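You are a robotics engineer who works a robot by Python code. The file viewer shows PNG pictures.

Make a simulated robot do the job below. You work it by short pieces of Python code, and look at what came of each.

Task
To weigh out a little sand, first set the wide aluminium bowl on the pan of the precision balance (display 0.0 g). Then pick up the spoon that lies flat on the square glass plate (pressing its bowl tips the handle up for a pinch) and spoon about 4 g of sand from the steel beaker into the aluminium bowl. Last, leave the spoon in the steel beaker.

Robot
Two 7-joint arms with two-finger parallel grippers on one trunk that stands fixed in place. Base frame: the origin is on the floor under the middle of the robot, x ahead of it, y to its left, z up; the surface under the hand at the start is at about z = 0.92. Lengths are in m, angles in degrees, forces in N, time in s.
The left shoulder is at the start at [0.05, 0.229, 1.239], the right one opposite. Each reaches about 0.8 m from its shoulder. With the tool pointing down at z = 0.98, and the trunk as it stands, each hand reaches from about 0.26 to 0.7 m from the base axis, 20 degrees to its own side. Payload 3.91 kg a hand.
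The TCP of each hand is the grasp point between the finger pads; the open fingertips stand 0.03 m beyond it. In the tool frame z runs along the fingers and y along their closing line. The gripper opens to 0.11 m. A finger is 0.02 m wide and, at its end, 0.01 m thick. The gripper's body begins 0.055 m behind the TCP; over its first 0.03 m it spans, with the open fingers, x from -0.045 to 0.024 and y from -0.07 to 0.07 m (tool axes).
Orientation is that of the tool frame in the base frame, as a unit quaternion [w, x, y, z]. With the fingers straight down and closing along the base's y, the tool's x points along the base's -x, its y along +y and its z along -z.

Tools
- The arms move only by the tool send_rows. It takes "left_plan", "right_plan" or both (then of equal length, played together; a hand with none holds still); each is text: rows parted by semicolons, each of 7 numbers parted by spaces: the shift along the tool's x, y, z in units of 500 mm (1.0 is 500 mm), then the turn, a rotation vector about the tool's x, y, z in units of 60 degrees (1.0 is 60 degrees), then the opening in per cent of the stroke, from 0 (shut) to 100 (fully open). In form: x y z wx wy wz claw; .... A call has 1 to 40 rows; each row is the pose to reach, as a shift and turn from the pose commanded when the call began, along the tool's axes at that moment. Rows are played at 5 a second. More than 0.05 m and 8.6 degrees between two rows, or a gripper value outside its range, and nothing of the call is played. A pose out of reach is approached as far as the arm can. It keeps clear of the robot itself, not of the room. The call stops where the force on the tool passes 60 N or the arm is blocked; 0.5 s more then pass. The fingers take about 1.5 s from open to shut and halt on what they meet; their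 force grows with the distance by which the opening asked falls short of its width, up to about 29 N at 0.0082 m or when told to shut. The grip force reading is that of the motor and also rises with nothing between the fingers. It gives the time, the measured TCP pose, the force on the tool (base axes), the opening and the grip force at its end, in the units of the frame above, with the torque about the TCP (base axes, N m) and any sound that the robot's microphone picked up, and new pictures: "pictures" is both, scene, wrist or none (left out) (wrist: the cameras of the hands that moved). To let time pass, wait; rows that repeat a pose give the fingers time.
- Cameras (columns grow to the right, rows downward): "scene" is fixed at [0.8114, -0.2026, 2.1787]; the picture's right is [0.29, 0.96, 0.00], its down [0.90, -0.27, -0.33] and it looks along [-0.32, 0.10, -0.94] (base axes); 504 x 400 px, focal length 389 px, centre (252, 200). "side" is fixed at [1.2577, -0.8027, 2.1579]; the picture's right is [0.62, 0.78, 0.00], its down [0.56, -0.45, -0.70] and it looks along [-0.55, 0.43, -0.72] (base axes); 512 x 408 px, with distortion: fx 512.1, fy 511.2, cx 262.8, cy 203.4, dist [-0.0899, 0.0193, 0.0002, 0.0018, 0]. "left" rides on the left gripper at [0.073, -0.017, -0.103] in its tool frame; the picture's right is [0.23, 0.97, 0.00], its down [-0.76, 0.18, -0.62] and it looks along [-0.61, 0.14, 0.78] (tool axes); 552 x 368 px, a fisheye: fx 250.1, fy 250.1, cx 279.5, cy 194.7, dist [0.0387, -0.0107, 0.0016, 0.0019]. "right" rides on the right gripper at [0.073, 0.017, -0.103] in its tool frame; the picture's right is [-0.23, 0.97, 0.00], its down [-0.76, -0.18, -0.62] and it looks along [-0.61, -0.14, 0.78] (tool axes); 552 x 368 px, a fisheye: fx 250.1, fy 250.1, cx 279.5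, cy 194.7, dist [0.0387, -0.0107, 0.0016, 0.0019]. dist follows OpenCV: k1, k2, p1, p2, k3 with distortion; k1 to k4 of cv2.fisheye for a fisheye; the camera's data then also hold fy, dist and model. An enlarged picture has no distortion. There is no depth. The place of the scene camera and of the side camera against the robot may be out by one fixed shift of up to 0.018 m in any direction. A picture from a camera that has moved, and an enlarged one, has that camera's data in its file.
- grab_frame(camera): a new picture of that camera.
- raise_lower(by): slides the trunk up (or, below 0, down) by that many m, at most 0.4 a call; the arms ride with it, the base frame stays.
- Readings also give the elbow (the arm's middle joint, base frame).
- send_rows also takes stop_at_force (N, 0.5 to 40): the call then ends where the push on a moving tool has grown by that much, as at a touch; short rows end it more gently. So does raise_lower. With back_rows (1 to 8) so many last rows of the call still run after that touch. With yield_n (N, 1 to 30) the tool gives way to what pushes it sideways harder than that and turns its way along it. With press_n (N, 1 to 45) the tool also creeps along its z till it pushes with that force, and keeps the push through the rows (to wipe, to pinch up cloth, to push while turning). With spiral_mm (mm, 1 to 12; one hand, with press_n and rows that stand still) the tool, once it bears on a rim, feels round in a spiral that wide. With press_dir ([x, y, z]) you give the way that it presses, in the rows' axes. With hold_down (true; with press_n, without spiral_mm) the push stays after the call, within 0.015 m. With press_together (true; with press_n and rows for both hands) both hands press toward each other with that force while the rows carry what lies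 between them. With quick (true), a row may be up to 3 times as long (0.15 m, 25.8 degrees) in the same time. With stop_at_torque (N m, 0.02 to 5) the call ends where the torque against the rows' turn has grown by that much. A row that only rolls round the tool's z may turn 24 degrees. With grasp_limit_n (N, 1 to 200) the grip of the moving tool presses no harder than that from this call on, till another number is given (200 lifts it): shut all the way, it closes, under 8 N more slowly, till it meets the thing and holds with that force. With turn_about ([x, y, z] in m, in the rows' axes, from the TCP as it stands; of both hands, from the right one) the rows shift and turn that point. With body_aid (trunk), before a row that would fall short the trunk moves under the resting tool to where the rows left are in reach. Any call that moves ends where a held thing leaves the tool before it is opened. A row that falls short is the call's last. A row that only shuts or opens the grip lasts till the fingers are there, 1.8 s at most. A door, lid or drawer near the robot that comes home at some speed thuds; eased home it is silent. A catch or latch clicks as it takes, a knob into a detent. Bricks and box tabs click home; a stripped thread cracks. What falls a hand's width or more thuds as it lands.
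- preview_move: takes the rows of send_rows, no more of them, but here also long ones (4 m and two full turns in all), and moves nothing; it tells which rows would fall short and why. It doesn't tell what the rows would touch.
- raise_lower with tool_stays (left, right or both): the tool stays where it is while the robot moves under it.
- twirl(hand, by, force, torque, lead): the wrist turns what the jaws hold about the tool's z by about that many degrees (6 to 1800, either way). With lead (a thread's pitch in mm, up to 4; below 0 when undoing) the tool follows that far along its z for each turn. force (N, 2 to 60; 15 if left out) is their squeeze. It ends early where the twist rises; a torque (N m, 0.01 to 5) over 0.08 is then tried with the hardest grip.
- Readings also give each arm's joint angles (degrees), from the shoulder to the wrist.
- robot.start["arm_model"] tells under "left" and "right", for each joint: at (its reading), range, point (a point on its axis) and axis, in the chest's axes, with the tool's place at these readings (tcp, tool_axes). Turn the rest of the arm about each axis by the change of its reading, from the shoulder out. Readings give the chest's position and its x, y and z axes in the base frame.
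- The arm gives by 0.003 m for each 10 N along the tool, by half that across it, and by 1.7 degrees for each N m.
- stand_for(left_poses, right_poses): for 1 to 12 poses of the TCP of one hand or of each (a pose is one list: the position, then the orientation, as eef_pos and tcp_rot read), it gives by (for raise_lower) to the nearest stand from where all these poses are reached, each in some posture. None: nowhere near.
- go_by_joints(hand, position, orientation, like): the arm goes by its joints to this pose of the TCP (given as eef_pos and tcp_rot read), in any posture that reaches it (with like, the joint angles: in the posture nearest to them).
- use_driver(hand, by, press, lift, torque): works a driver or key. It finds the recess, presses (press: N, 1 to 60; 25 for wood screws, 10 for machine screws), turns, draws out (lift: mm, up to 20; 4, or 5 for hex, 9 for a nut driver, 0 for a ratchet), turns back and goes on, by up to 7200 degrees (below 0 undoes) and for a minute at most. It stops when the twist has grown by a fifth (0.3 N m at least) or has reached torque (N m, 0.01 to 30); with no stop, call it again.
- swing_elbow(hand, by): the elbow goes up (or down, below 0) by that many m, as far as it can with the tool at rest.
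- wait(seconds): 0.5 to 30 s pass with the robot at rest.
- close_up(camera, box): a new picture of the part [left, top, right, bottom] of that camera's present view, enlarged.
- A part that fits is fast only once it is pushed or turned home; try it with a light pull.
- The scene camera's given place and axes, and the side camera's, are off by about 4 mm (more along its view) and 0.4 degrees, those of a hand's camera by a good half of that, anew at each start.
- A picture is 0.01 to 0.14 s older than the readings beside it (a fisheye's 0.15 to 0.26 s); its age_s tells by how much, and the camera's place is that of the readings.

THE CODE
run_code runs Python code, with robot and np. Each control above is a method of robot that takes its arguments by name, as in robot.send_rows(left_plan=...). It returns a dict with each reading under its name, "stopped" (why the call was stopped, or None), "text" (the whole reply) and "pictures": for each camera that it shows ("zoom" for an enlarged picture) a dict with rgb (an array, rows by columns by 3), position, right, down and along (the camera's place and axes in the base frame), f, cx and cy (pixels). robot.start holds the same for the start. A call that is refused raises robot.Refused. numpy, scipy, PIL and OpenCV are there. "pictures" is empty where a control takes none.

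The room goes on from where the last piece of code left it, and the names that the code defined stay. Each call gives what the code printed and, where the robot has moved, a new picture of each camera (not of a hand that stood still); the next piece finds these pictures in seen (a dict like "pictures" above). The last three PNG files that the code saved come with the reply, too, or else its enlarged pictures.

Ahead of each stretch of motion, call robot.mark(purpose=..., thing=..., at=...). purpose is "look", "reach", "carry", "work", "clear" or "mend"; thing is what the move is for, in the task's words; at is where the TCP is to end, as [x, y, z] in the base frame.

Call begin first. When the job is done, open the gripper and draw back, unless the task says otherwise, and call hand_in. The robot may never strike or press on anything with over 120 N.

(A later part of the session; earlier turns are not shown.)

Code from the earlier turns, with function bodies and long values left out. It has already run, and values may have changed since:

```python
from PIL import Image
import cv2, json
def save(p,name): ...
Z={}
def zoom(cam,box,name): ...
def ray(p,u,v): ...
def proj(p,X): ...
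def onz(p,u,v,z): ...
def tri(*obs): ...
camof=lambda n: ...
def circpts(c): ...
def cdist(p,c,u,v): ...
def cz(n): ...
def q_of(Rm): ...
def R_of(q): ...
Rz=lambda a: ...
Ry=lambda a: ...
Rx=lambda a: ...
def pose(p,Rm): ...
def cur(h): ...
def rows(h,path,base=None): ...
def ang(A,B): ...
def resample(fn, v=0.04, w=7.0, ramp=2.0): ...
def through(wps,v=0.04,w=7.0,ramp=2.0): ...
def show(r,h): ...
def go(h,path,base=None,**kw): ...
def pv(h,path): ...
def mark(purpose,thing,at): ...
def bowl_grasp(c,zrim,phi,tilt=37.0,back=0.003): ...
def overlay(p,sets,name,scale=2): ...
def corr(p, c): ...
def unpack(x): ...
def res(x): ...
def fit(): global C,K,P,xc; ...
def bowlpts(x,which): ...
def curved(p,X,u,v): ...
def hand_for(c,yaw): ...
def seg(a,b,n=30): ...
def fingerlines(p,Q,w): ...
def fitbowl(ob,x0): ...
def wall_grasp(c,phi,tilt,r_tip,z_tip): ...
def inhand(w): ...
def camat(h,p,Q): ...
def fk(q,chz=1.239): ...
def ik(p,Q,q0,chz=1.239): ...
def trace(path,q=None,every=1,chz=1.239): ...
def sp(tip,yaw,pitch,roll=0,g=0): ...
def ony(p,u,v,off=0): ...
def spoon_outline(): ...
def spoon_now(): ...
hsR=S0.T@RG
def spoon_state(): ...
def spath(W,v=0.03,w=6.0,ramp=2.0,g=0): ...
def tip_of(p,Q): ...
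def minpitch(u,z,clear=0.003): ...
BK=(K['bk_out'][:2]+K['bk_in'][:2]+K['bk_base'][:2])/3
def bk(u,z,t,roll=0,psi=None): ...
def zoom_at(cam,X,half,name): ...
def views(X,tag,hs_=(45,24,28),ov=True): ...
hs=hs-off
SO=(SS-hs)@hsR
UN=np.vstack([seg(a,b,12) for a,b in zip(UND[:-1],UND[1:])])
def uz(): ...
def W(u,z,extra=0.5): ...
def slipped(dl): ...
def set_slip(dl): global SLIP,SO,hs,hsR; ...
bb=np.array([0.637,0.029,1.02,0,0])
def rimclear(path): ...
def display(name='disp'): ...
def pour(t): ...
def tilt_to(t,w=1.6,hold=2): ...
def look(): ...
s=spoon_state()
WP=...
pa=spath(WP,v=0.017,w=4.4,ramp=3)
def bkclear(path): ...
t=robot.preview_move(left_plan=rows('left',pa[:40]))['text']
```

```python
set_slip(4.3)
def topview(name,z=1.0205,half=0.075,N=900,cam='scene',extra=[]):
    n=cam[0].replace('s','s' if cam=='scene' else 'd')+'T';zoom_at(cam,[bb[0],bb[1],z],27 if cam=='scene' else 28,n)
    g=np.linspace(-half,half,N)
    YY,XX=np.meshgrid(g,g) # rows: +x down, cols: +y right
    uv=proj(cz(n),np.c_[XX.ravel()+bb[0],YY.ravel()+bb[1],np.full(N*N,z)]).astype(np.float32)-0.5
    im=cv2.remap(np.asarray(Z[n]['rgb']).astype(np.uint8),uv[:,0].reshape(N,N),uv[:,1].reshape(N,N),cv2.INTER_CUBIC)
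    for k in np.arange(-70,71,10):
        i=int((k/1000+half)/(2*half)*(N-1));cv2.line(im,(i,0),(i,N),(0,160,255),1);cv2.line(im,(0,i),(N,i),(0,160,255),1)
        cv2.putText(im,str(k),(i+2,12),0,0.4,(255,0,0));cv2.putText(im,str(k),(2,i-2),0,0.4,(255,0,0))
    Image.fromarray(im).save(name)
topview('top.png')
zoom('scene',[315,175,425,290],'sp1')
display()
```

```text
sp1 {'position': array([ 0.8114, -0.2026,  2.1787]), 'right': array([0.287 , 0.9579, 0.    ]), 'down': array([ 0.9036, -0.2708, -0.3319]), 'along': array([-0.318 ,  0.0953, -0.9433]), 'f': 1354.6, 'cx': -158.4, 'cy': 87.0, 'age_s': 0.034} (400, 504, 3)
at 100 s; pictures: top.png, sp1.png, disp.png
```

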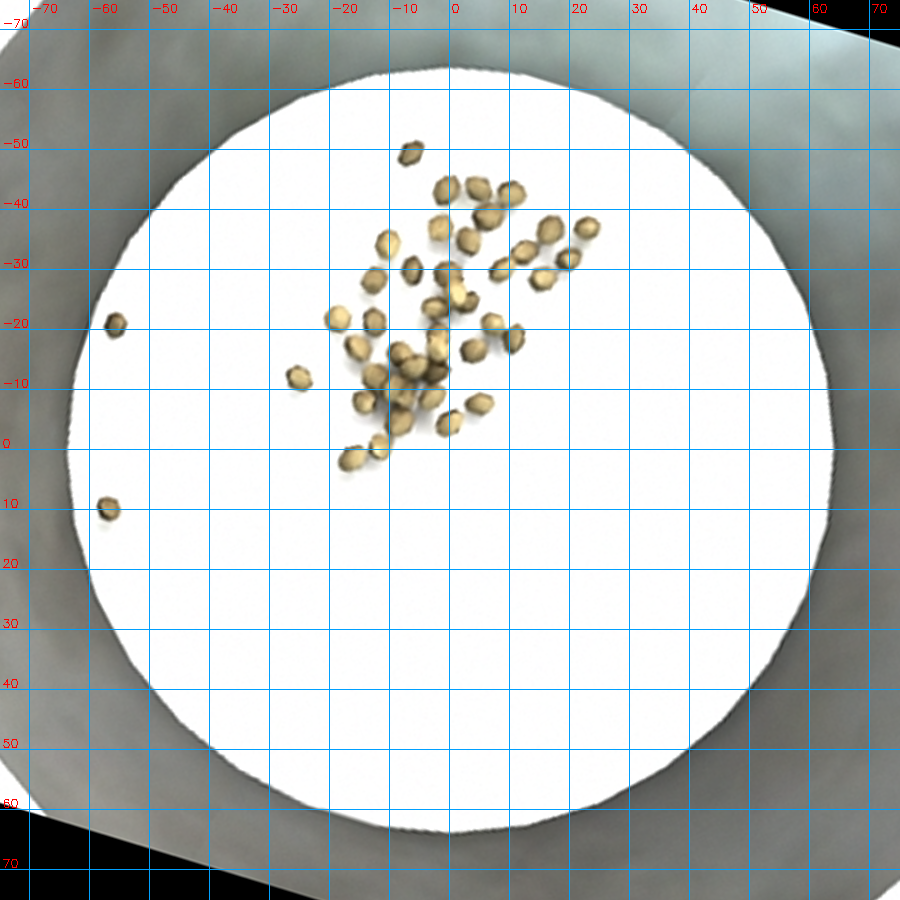

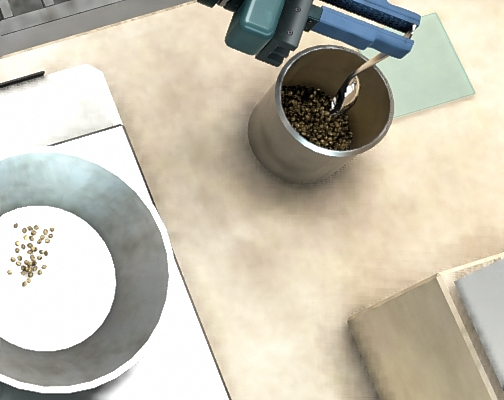

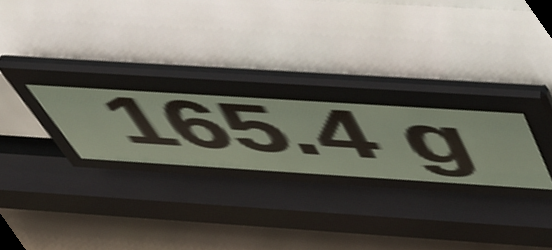

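```python
PB=32
def ab(rr,z,t,psi=None,v=0.0,roll=0,lane=None):
    a=np.radians(PB if lane is None else lane)
    return [bb[0]-rr*np.cos(a)-v*np.sin(a),bb[1]-rr*np.sin(a)+v*np.cos(a),z,PB if psi is None else psi,t,roll]
p,Q=cur('left');s=np.r_[tip_of(p,Q),50,92.1,0];print(ang(sp(s[:3],*s[3:])[1],Q))
WP=[s,[0.563,0.322,1.06,48,84,0],[0.60,0.19,1.10,40,72,0],[0.638,0.07,1.085,34,64,0],ab(-0.013,1.04,62),ab(-0.013,1.0235,62)]
pa=spath(WP,v=0.024,w=5,ramp=4);pa.append(pa[-1]);print(len(pa),bkclear(pa),rimclear(pa))
nx=spath([WP[-1],ab(0.05,1.022,58),ab(0.062,1.035,44),ab(0.06,1.05,30,psi=55),[0.612,0.03,1.09,86,5,0]],v=0.03,w=8)
q=trace(pa,every=6);q=trace(nx,q,every=2)
t=robot.preview_move(left_plan=rows('left',pa[::2]+nx))['text'];print(t)
def rz():
    s=spoon_state();d=s[:2]-bb[:2];a=np.radians(PB)
    return 'r %.4f v %.4f z %.4f pitch %.1f'%(-d[0]*np.cos(a)-d[1]*np.sin(a),-d[0]*np.sin(a)+d[1]*np.cos(a),s[2],s[4])
def look2():
    X=spoon_state()[:3]
    zoom_at('side',X,18,'dH');overlay(cz('dH'),[spoon_now()],'o1.png')
    zoom_at('scene',X,18,'sH');overlay(cz('sH'),[spoon_now()],'o2.png')
    display()
if 'every row' in t and bkclear(pa)>0.008 and rimclear(pa)>0.008:
    mark('mend','excess sand in the aluminium bowl',pa[-1][0])
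    r=go('left',pa);print(rz());look2()
```

```text
0.31493941234914274
22 0.028799551094183265 0.0288285080924763
0 [0.55  0.315 1.189] [ 117.   35. -132.  109. -151.  108.  123.] e0.0 elb [0.29 0.39 1.35] wr [0.428 0.169 1.199] d0.385
6 [0.595 0.277 1.26 ] [ 123.   33. -120.   98. -134.   94.  106.] e0.0 elb [0.28 0.38 1.38] wr [0.465 0.151 1.317] d0.429
12 [0.661 0.156 1.26 ] [ 116.   13. -112.   72. -124.   87.   95.] e0.0 elb [0.33 0.28 1.37] wr [0.526 0.053 1.346] d0.518
18 [0.704 0.069 1.196] [ 105.   -4. -111.   46. -122.   78.   88.] e0.0 elb [0.35 0.19 1.31] wr [ 0.568 -0.017  1.298] d0.577
21 [0.704 0.069 1.182] [ 104.   -4. -111.   47. -123.   78.   90.] e0.0 elb [0.35 0.19 1.31] wr [ 0.568 -0.017  1.284] d0.575
0 [0.695 0.063 1.182] [ 105.   -4. -111.   50. -123.   79.   91.] e0.0 elb [0.35 0.19 1.31] wr [ 0.56  -0.023  1.284] d0.570
2 [0.66  0.041 1.175] [ 106.   -2. -108.   57. -119.   84.   94.] e0.0 elb [0.35 0.2  1.32] wr [ 0.534 -0.039  1.291] d0.555
4 [0.683 0.06  1.163] [ 102.   -6. -101.   36. -108.   83.   77.] e0.0 elb [0.35 0.18 1.3 ] wr [ 0.589 -0.004  1.315] d0.592
6 [0.674 0.093 1.154] [ 100.   -8.  -99.   25. -105.   90.   80.] e0.0 elb [0.35 0.17 1.29] wr [0.612 0.023 1.32 ] d0.604
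8 [0.658 0.127 1.144] [ 100.   -4.  -96.   25. -101.   96.   88.] e0.0 elb [0.35 0.19 1.29] wr [0.626 0.066 1.322] d0.605
10 [0.641 0.165 1.133] [ 98.   7. -92.  33. -96.  99. 100.] e0.0 elb [0.36 0.24 1.28] wr [0.632 0.129 1.32 ] d0.596
12 [0.626 0.194 1.123] [ 97.  17. -88.  43. -91.  98. 110.] e0.0 elb [0.35 0.3  1.27] wr [0.626 0.185 1.313] d0.583
13 [0.623 0.199 1.121] [ 96.  19. -87.  45. -90.  98. 113.] e0.0 elb [0.35 0.31 1.27] wr [0.624 0.196 1.311] d0.579
every row is in reach
t 104.6 stopped None | pos [0.7038, 0.0665, 1.1831] rot [-0.134, 0.839, 0.246, 0.467] F [-0.5, 0.3, 0.9] T [-0.01, 0.07, -0.01] w 0.0119 g 17.7 
  j [103.8, -4.4, -111.1, 46.5, -123.3, 77.9, 89.8] elbow [0.3506, 0.1857, 1.3091] chest [0.001, 0.0001, 1.2398] {"left joints allow a turn about the tool's z of": [260.0, -90.0]}
r -0.0132 v -0.0023 z 1.0237 pitch 62.4
at 105 s; pictures: scene, left, side, o1.png, o2.png, disp.png
```

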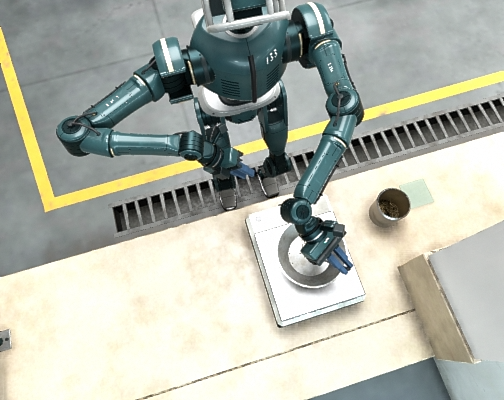

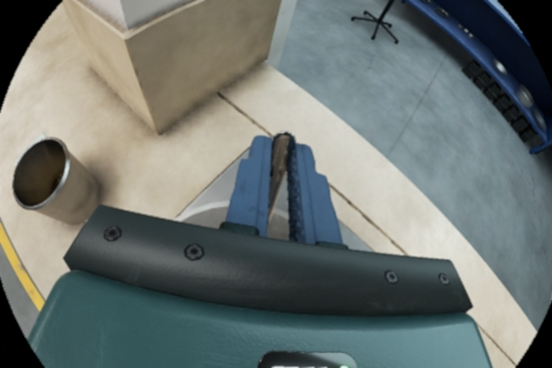

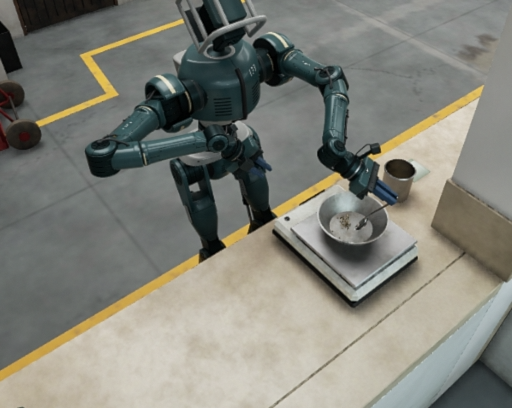

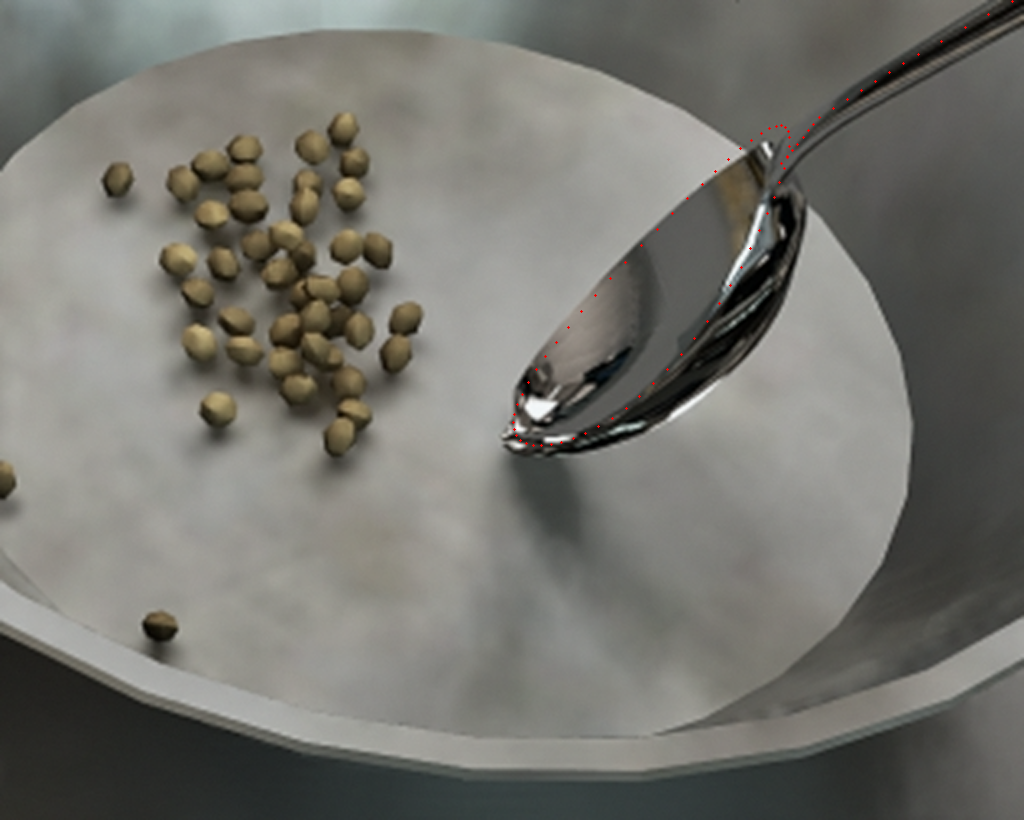

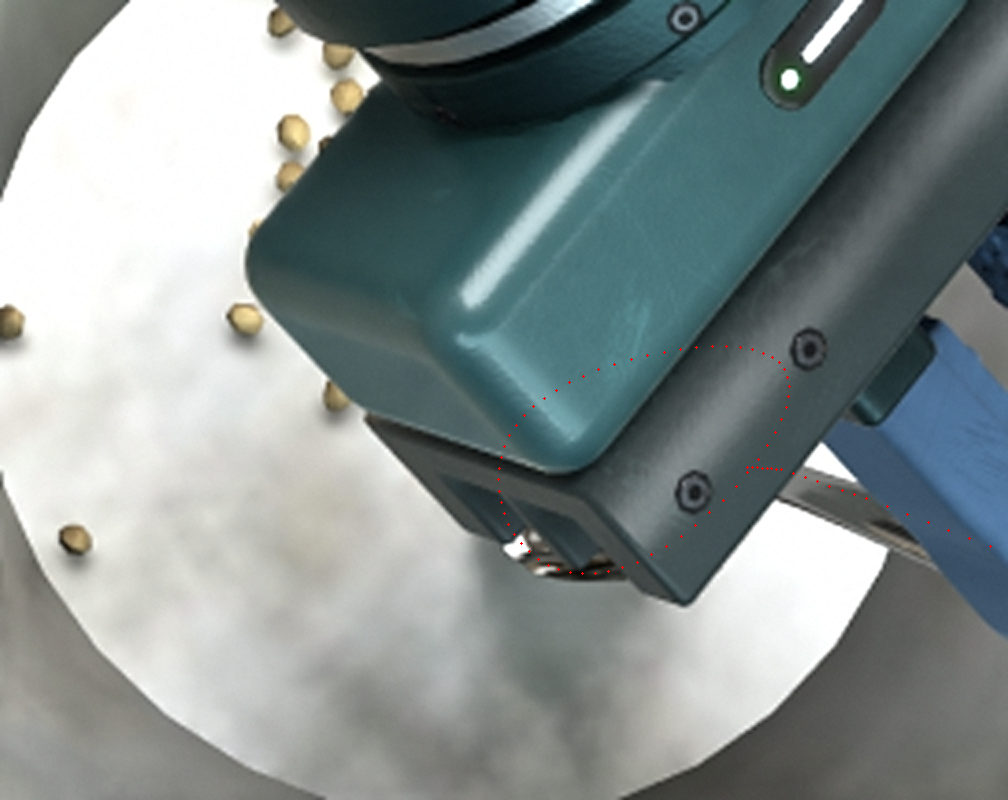

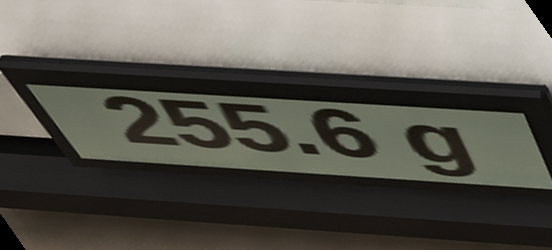

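```python
set_slip(3.9);print(rz());s=spoon_state()
pa=spath([s,ab(-0.010,1.0256,62.0,v=-0.002),ab(0.01,1.0256,62,v=-0.001),ab(0.036,1.0256,62,v=0)],v=0.005,w=2,ramp=2);pa.append(pa[-1])
mark('mend','excess sand in the aluminium bowl',pa[-1][0])
r=go('left',pa);print(rz());look2()
```

```text
r -0.0122 v -0.0023 z 1.0243 pitch 62.0
t 107.3 stopped None | pos [0.6623, 0.0451, 1.1852] rot [-0.133, 0.839, 0.247, 0.466] F [0.5, 0.1, -0.9] T [-0.04, -0.01, 0.0] w 0.0119 g 18.7 
  j [106.7, -2.2, -110.4, 59.8, -123.3, 84.8, 97.6] elbow [0.347, 0.2002, 1.3221] chest [0.0011, 0.0001, 1.2398] {"left joints allow a turn about the tool's z of": [270.0, -80.0]}
r 0.0347 v 0.0012 z 1.0266 pitch 61.9
at 109 s; pictures: scene, left, side, o1.png, o2.png, disp.png
```

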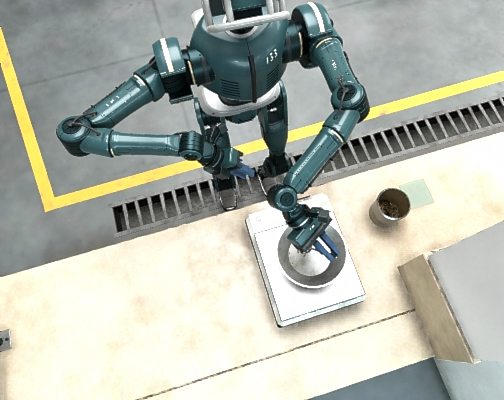

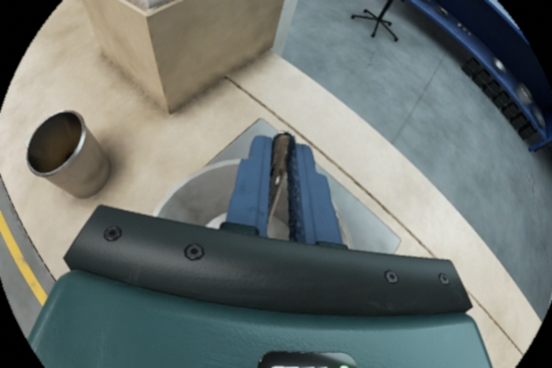

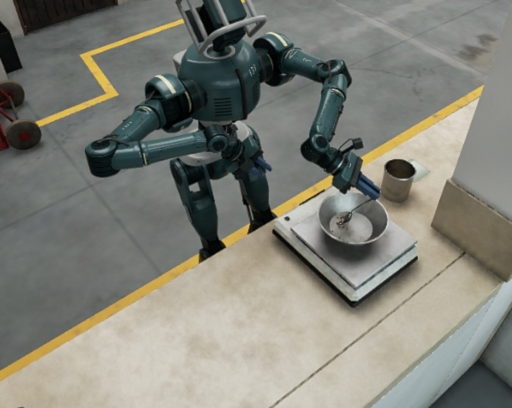

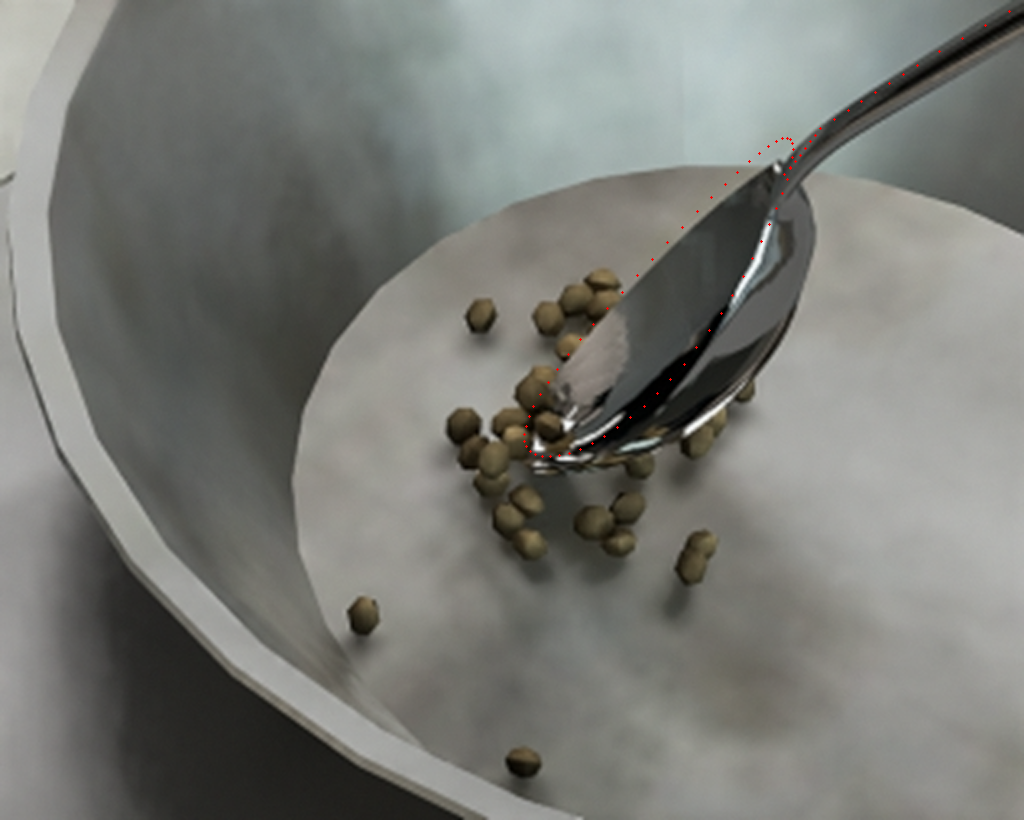

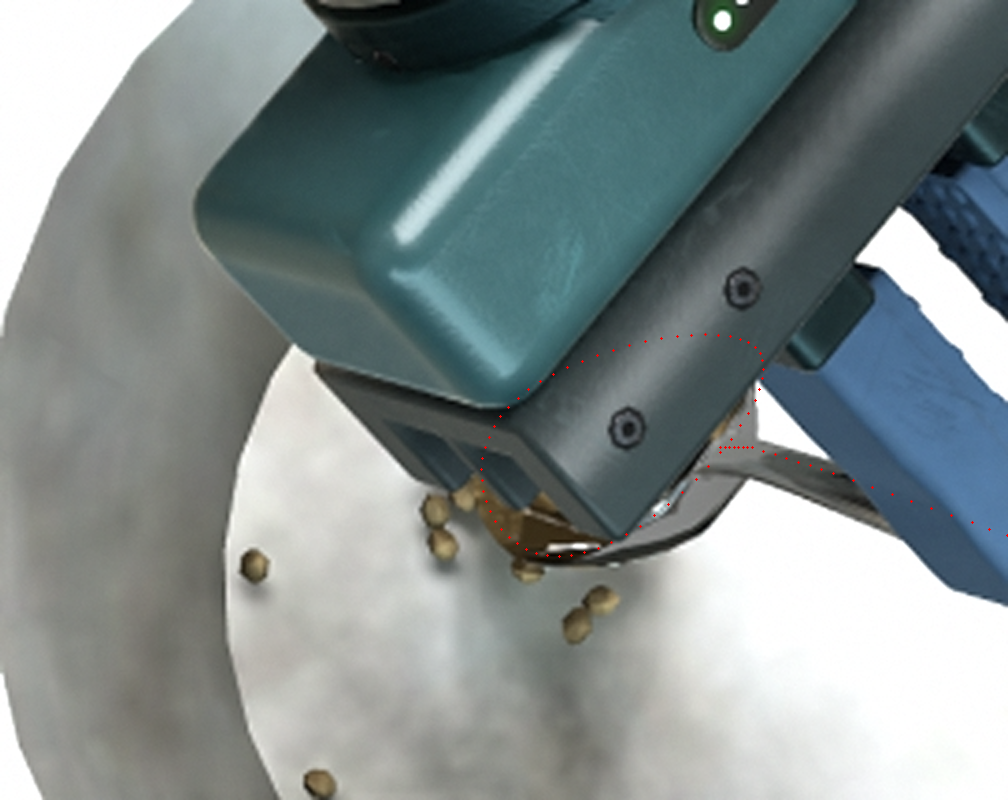

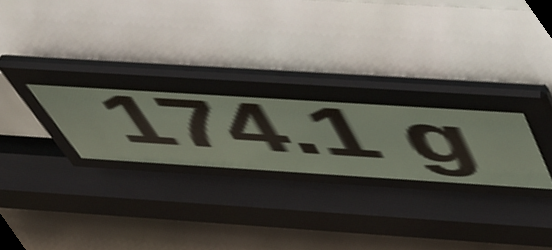

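```python
set_slip(4.5);print(rz());s=spoon_state()
pa=spath([s,ab(0.038,1.0245,58,v=0.001),ab(0.048,1.0242,51,v=0.001),ab(0.058,1.0246,48,v=0.001)],v=0.004,w=2,ramp=2);pa.append(pa[-1])
mark('mend','excess sand in the aluminium bowl',pa[-1][0])
r=go('left',pa);print(rz());look2()
```

```text
r 0.0332 v 0.0012 z 1.0257 pitch 62.5
t 110.9 stopped None | pos [0.6724, 0.0497, 1.1635] rot [-0.103, 0.892, 0.26, 0.355] F [0.0, 0.2, 1.1] T [-0.04, -0.04, -0.04] w 0.0119 g 17.8 
  j [103.1, -2.8, -104.4, 48.5, -113.6, 82.7, 85.5] elbow [0.3518, 0.1924, 1.3053] chest [0.0011, 0.0001, 1.2398] {"left joints allow a turn about the tool's z of": [260.0, -90.0]}
r 0.0603 v 0.0005 z 1.0254 pitch 47.9
at 112 s; pictures: scene, left, side, o1.png, o2.png, disp.png
```

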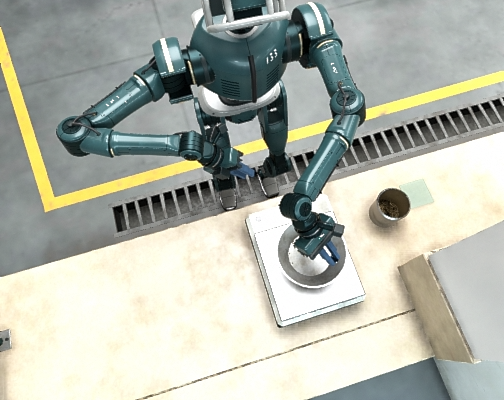

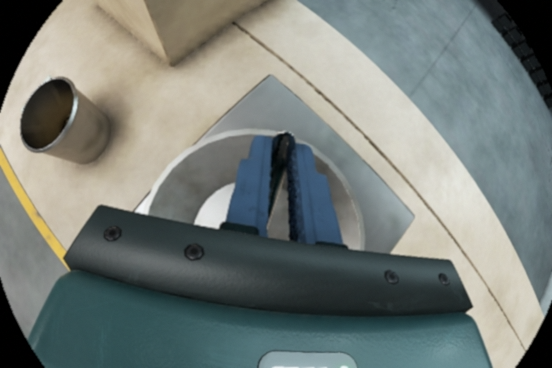

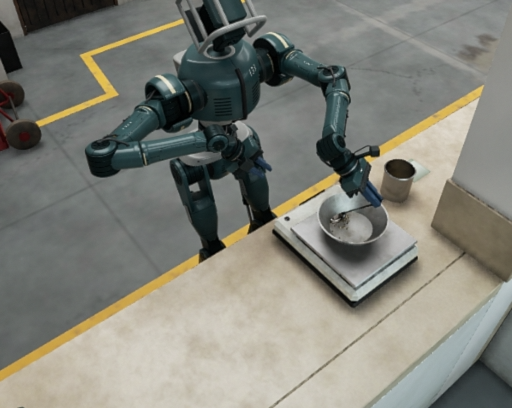

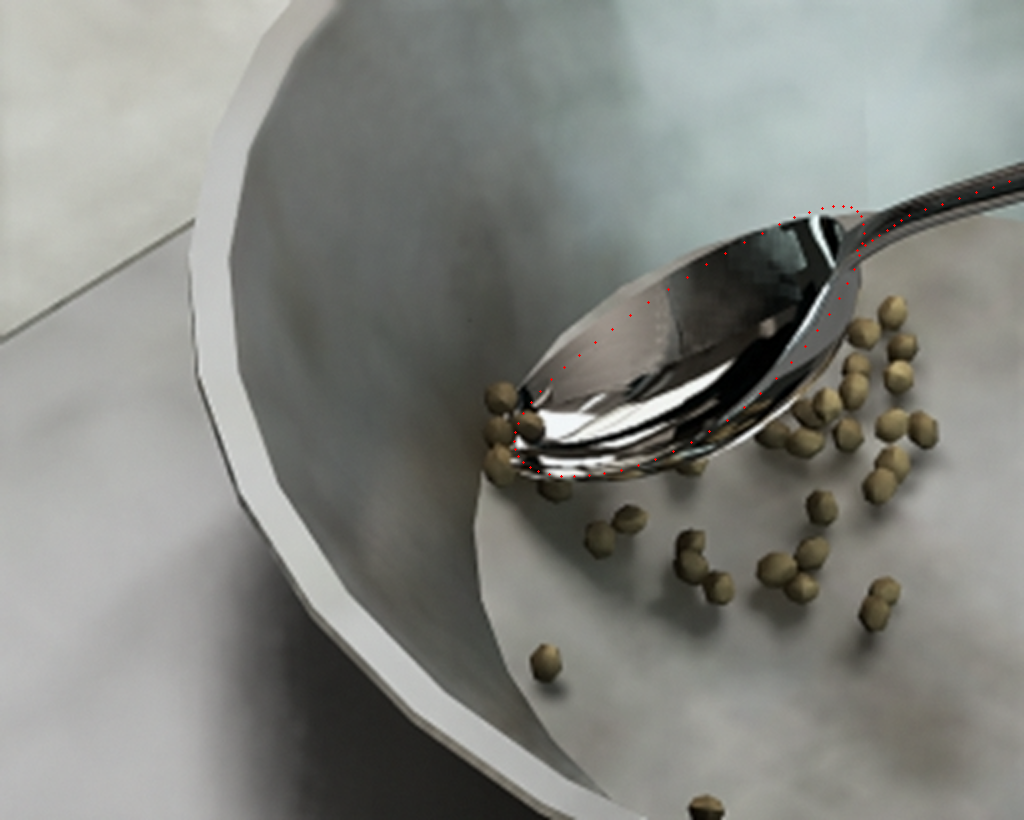

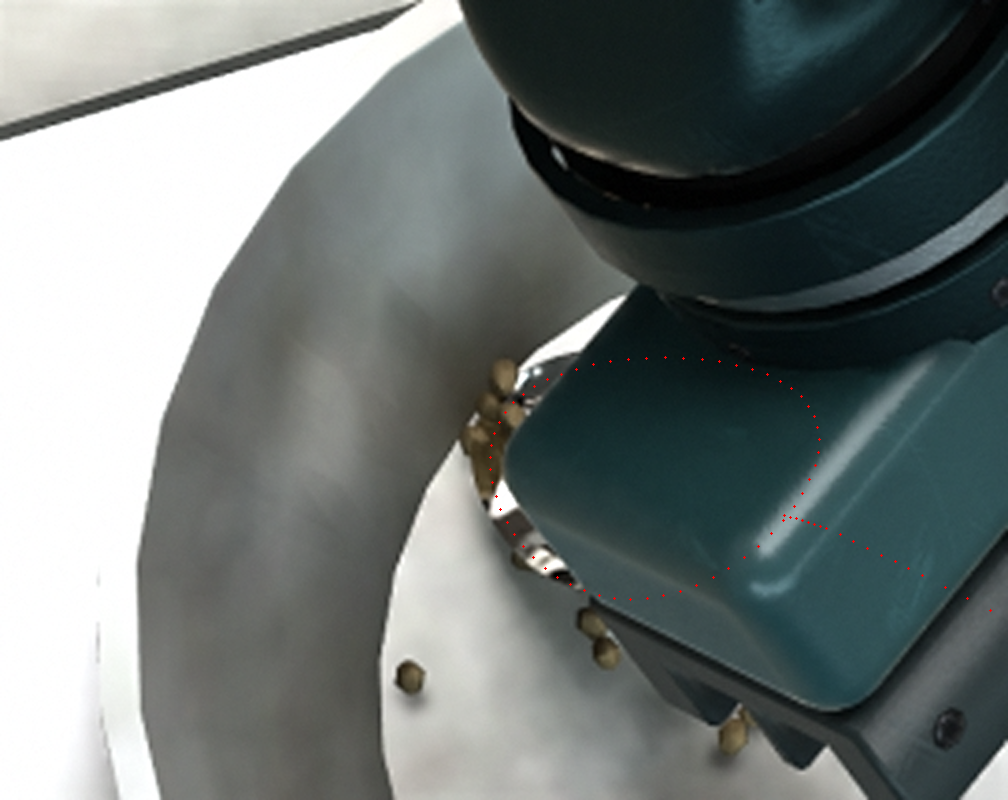

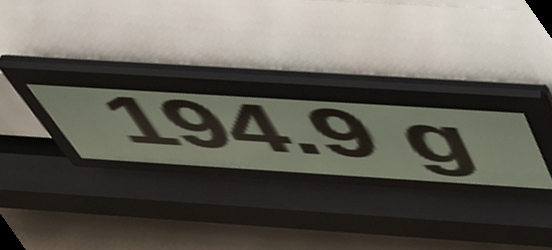

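```python
set_slip(4.2);print(rz());s=spoon_state()
pa=spath([s,ab(0.0655,1.031,44,v=0.001,psi=33),ab(0.0715,1.039,38,v=0.001,psi=36),ab(0.0765,1.046,33,v=0.001,psi=42),ab(0.074,1.052,30,v=0.001,psi=48)],v=0.004,w=1.8,ramp=2);pa.append(pa[-1])
q=trace(pa,every=4)
t=robot.preview_move(left_plan=rows('left',pa))['text'];print(t)
if 'every row' in t:
    mark('mend','excess sand in the aluminium bowl',pa[-1][0])
    r=go('left',pa);print(rz());look2()
```

```text
r 0.0609 v 0.0005 z 1.0260 pitch 47.6
0 [0.673 0.05  1.163] [ 103.   -3. -104.   48. -113.   83.   85.] e0.0 elb [0.35 0.19 1.3 ] wr [ 0.564 -0.019  1.303] d0.574
4 [0.676 0.058 1.16 ] [ 102.   -4. -102.   40. -109.   84.   80.] e0.0 elb [0.35 0.19 1.3 ] wr [ 0.582 -0.007  1.312] d0.586
8 [0.675 0.068 1.155] [ 101.   -6. -100.   33. -106.   86.   77.] e0.0 elb [0.35 0.18 1.29] wr [0.597 0.006 1.317] d0.596
12 [0.67  0.081 1.152] [ 101.   -6.  -98.   29. -104.   89.   79.] e0.0 elb [0.35 0.18 1.29] wr [0.607 0.019 1.32 ] d0.600
16 [0.667 0.092 1.152] [ 100.   -6.  -98.   27. -103.   91.   80.] e0.0 elb [0.35 0.18 1.29] wr [0.612 0.03  1.323] d0.602
17 [0.667 0.092 1.152] [ 100.   -6.  -98.   27. -103.   91.   80.] e0.0 elb [0.35 0.18 1.29] wr [0.612 0.03  1.323] d0.602
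every row is in reach
t 118.7 stopped None | pos [0.6659, 0.0926, 1.1514] rot [-0.095, 0.889, 0.398, 0.205] F [-0.7, 0.5, -0.3] T [0.04, -0.07, -0.03] w 0.0118 g 18.2 
  j [100.2, -6.0, -98.0, 27.3, -103.0, 91.0, 80.1] elbow [0.3514, 0.1784, 1.2917] chest [0.0011, -0.0, 1.2398] {"left joints allow a turn about the tool's z of": [250.0, -90.0]}
r 0.0744 v 0.0027 z 1.0509 pitch 30.3
at 119 s; pictures: scene, left, side, o1.png, o2.png, disp.png
```

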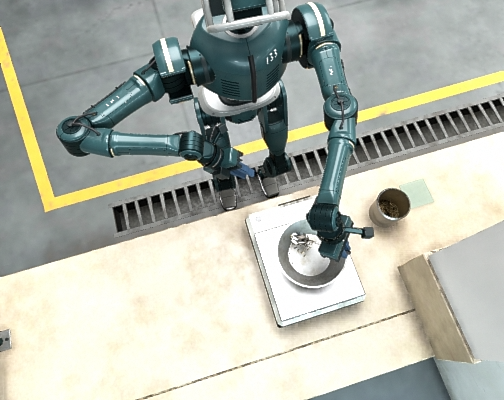

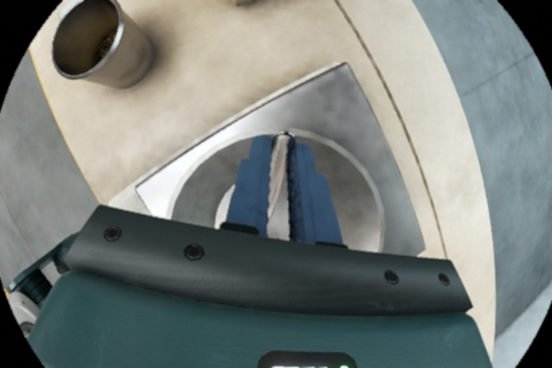

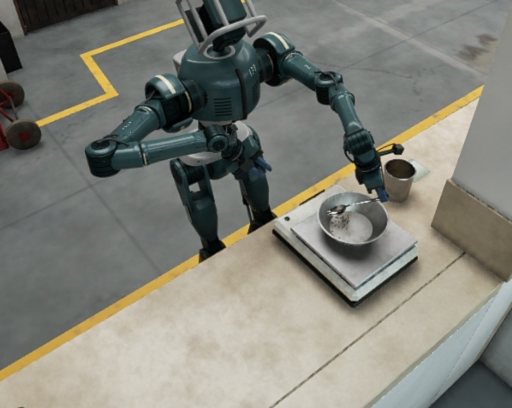

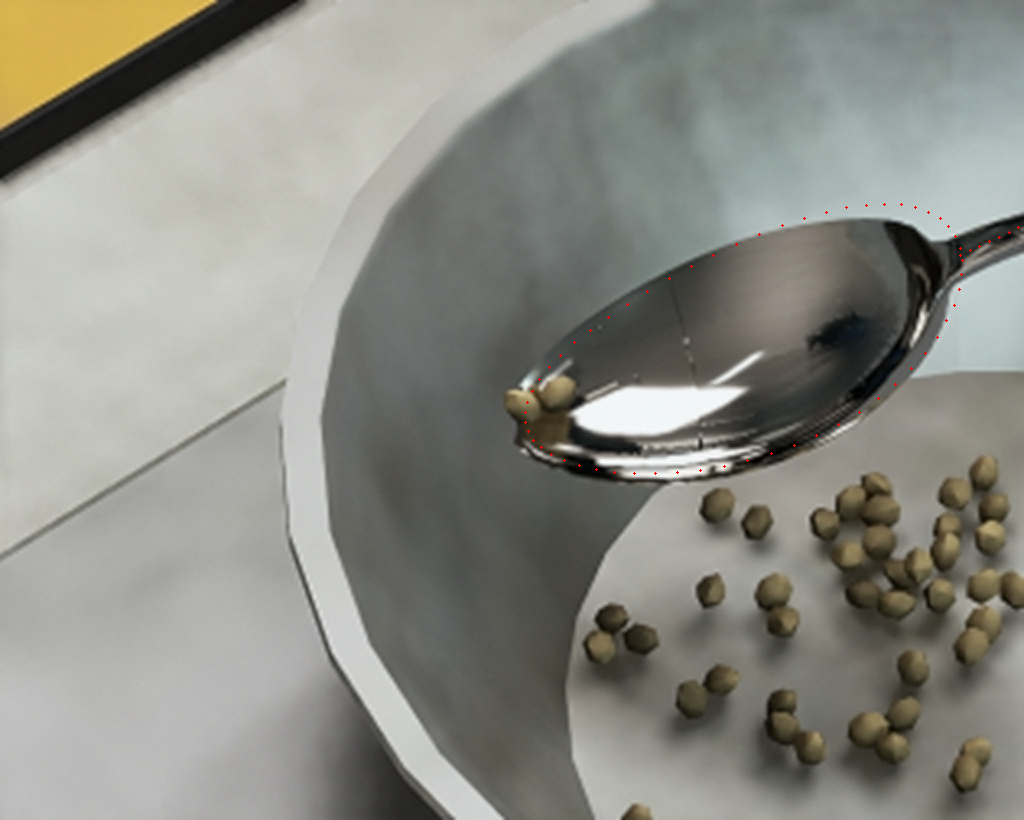

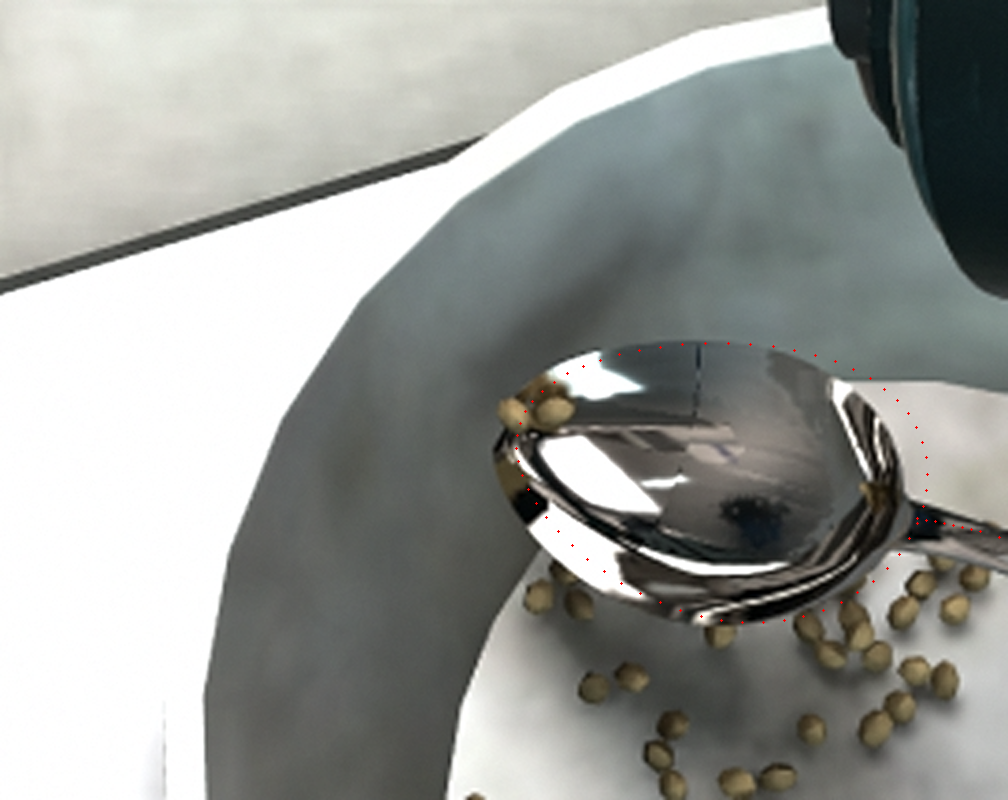

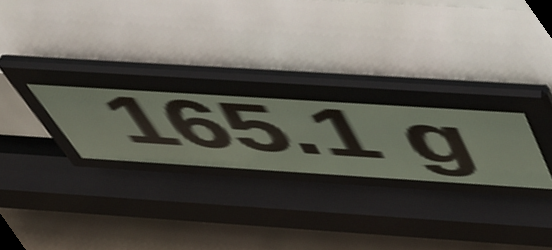

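```python
p,Q=cur('left');S=Q@hsR.T;t0=tip_of(p,Q)
for a,b in [((522,404),(514,414)),((558,392),(555,410)),((519,441),(495,455)),((948,260),(912,520))]:
    X,e=tri((cz('dH'),a[0]/2,a[1]/2),(cz('sH'),b[0]/2,b[1]/2));print((S.T@(X-t0)*1000).round(1),e)
for a,b in [((600,647),(539,597)),((691,698),(594,686)),((721,679),(632,676)),((912,667),(812,728))]:
    print(tri((cz('dH'),a[0]/2,a[1]/2),(cz('sH'),b[0]/2,b[1]/2)))
topview('top.png',z=1.0235,cam='side')
topview('top2.png',z=1.0235)
```

```text
[ 1.1 -1.   3.6] [0.0002 0.0002]
[4.9 2.  0.7] [0.0002 0.0002]
[ 0.6 -7.1  3.3] [0. 0.]
[60.7  0.4  2.1] [0.0005 0.0005]
(array([ 0.5913, -0.0125,  1.0238]), array([0.0002, 0.0002]))
(array([ 0.6051, -0.0093,  1.0237]), array([0.0001, 0.0001]))
(array([ 0.6053, -0.004 ,  1.0238]), array([0.0001, 0.0001]))
(array([0.6192, 0.017 , 1.0237]), array([0.0001, 0.0001]))
at 119 s; pictures: top.png, top2.png
```

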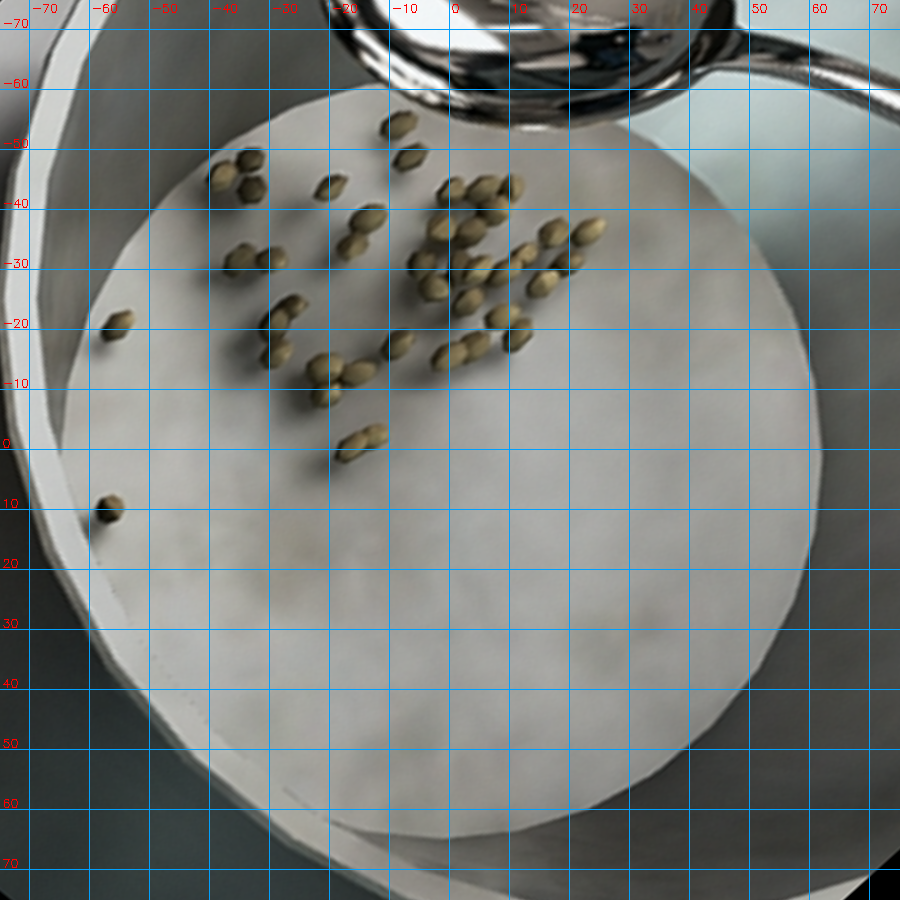

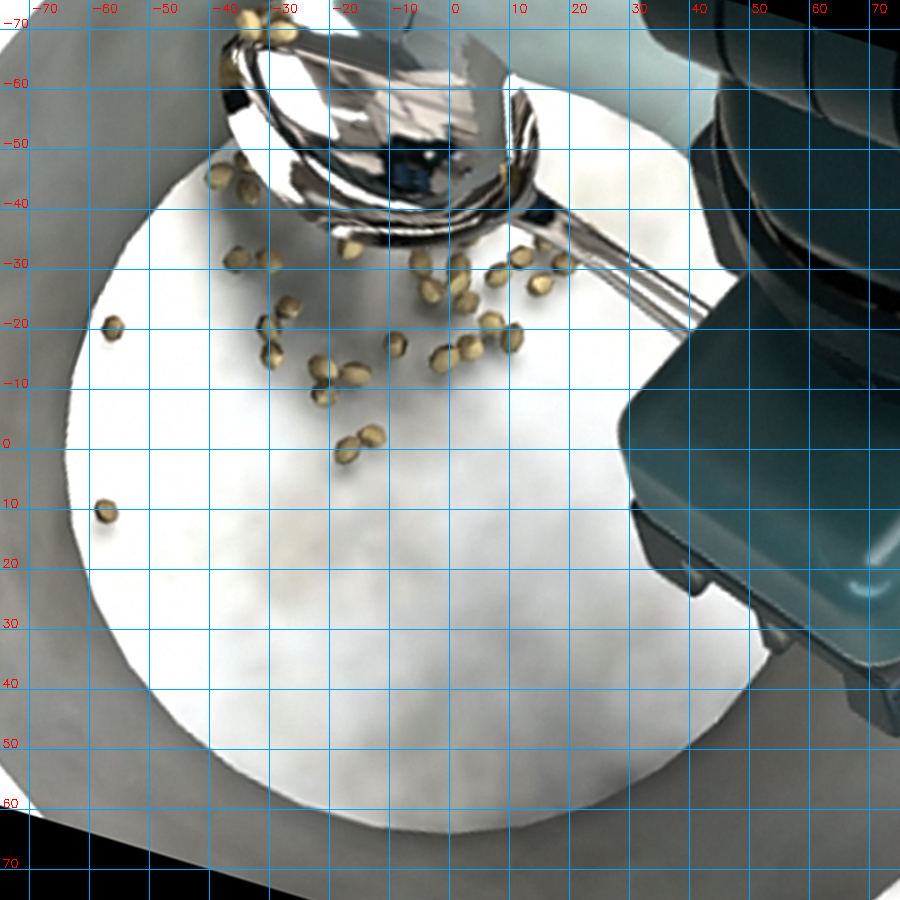

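```python
set_slip(3.9)
a=np.linspace(0,2*np.pi,721);LIP=np.c_[0.030+0.0335*np.cos(a),-0.001+0.021*np.sin(a),np.full_like(a,0.0003)]
ZF=1.0212
def side(az,rr,h,t,roll,v=0.0):
    n=Ry(-t)@Rx(roll)@[0,0,1.];psi=az-np.degrees(np.arctan2(n[1],n[0]))
    X=LIP@(Rz(psi)@Ry(-t)@Rx(roll)).T;c=X[np.argmin(X[:,2])];A=np.radians(az)
    cp=np.array([bb[0]+rr*np.cos(A)-v*np.sin(A),bb[1]+rr*np.sin(A)+v*np.cos(A),ZF+h])
    return [*(cp-c),psi,t,roll]
def lipstate(az):
    p,Q=cur('left');S=Q@hsR.T;X=LIP@S.T+tip_of(p,Q);c=X[np.argmin(X[:,2])];A=np.radians(az);d=c[:2]-bb[:2]
    gap=((0.0625+0.66*(X[:,2]-ZF)-np.hypot(X[:,0]-bb[0],X[:,1]-bb[1]))*0.83).min()
    return 'lip r %.4f v %.4f h %.4f tilt %.1f wallgap %.4f'%(d@[np.cos(A),np.sin(A)],d@[-np.sin(A),np.cos(A)],c[2]-ZF,np.degrees(np.arccos(S[2,2])),gap)
AZ=170
s=spoon_state();print(s,side(AZ,0.005,0.002,30,-58))
pa=spath([s,side(AZ,0.022,0.021,31,-36),side(AZ,0.005,0.009,30,-56),side(AZ,0.005,0.0012,30,-58)],v=0.012,w=4,ramp=3);pa.append(pa[-1])
nx=spath([side(AZ,0.005,0.001,30,-58),side(AZ,0.062,0.001,30,-58),side(AZ,0.075,0.022,24,-30)],v=0.03,w=8)
print(len(pa),rimclear(pa),rimclear(nx));q=trace(pa,every=5);q=trace(nx,q,every=2)
t=robot.preview_move(left_plan=rows('left',pa+nx))['text'];print(t)
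def look3():
    p,Q=cur('left');X=tip_of(p,Q)+Q@hsR.T@[0.015,0.01,0];L=LIP[::10]@(Q@hsR.T).T+tip_of(p,Q)
    zoom_at('side',X,18,'dH');overlay(cz('dH'),[L],'o1.png')
    zoom_at('scene',X,18,'sH');overlay(cz('sH'),[L],'o2.png')
    display()
if 'every row' in t and rimclear(pa)>0.006:
    mark('mend','excess sand in the aluminium bowl',pa[-1][0])
    r=go('left',pa);print(lipstate(AZ));look3()
```

```text
[ 0.5722 -0.0115  1.0517 47.6889 30.0121  0.2521] [np.float64(0.6338671966424445), np.float64(0.014566870385093687), np.float64(1.0300969521255485), np.float64(62.6493852306276), 30, -58]
20 0.019690360971257478 0.020728189870400506
0 [0.667 0.094 1.152] [ 101.   -4.  -98.   30. -103.   90.   81.] e0.0 elb [0.35 0.19 1.29] wr [0.61  0.032 1.322] d0.599
5 [0.689 0.112 1.151] [ 100.   10.  -95.   50. -105.   76.   83.] e0.0 elb [0.35 0.26 1.29] wr [0.596 0.088 1.315] d0.569
10 [0.709 0.126 1.146] [  96.   22.  -91.   62. -108.   57.   80.] e0.0 elb [0.34 0.33 1.27] wr [0.585 0.151 1.288] d0.543
15 [0.696 0.145 1.133] [  89.   34.  -89.   79. -128.   45.  104.] e0.0 elb [0.32 0.38 1.24] wr [0.543 0.184 1.239] d0.495
19 [0.687 0.149 1.122] [  86.   36.  -88.   84. -138.   44.  113.] e0.0 elb [0.31 0.4  1.22] wr [0.527 0.188 1.216] d0.479
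0 [0.679 0.151 1.122] [  86.   38.  -88.   87. -139.   45.  114.] e0.0 elb [0.31 0.4  1.22] wr [0.518 0.189 1.216] d0.471
2 [0.636 0.158 1.122] [  85.   44.  -87.   99. -143.   49.  119.] e0.0 elb [0.29 0.43 1.22] wr [0.476 0.196 1.216] d0.428
4 [0.645 0.155 1.126] [  90.   39.  -88.   90. -122.   55.  102.] e0.0 elb [0.3  0.41 1.24] wr [0.508 0.191 1.252] d0.460
6 [0.664 0.144 1.129] [  93.   31.  -87.   75. -109.   63.   87.] e0.0 elb [0.33 0.37 1.25] wr [0.553 0.174 1.28 ] d0.508
7 [0.667 0.142 1.129] [  93.   29.  -87.   72. -107.   65.   84.] e0.0 elb [0.33 0.36 1.26] wr [0.562 0.169 1.285] d0.518
every row is in reach
t 122.8 stopped None | pos [0.688, 0.149, 1.1202] rot [0.292, 0.801, 0.327, 0.408] F [-0.6, -0.1, -1.0] T [0.04, 0.0, -0.01] w 0.0119 g 18.7 
  j [88.9, 36.3, -92.6, 84.0, -137.7, 41.9, 115.3] elbow [0.3133, 0.3963, 1.2343] chest [0.0013, 0.0003, 1.2399] {"left joints allow a turn about the tool's z of": [340.0, -110.0]}
lip r 0.0042 v 0.0002 h -0.0003 tilt 62.6 wallgap 0.0306
at 123 s; pictures: scene, left, side, o1.png, o2.png, disp.png
```

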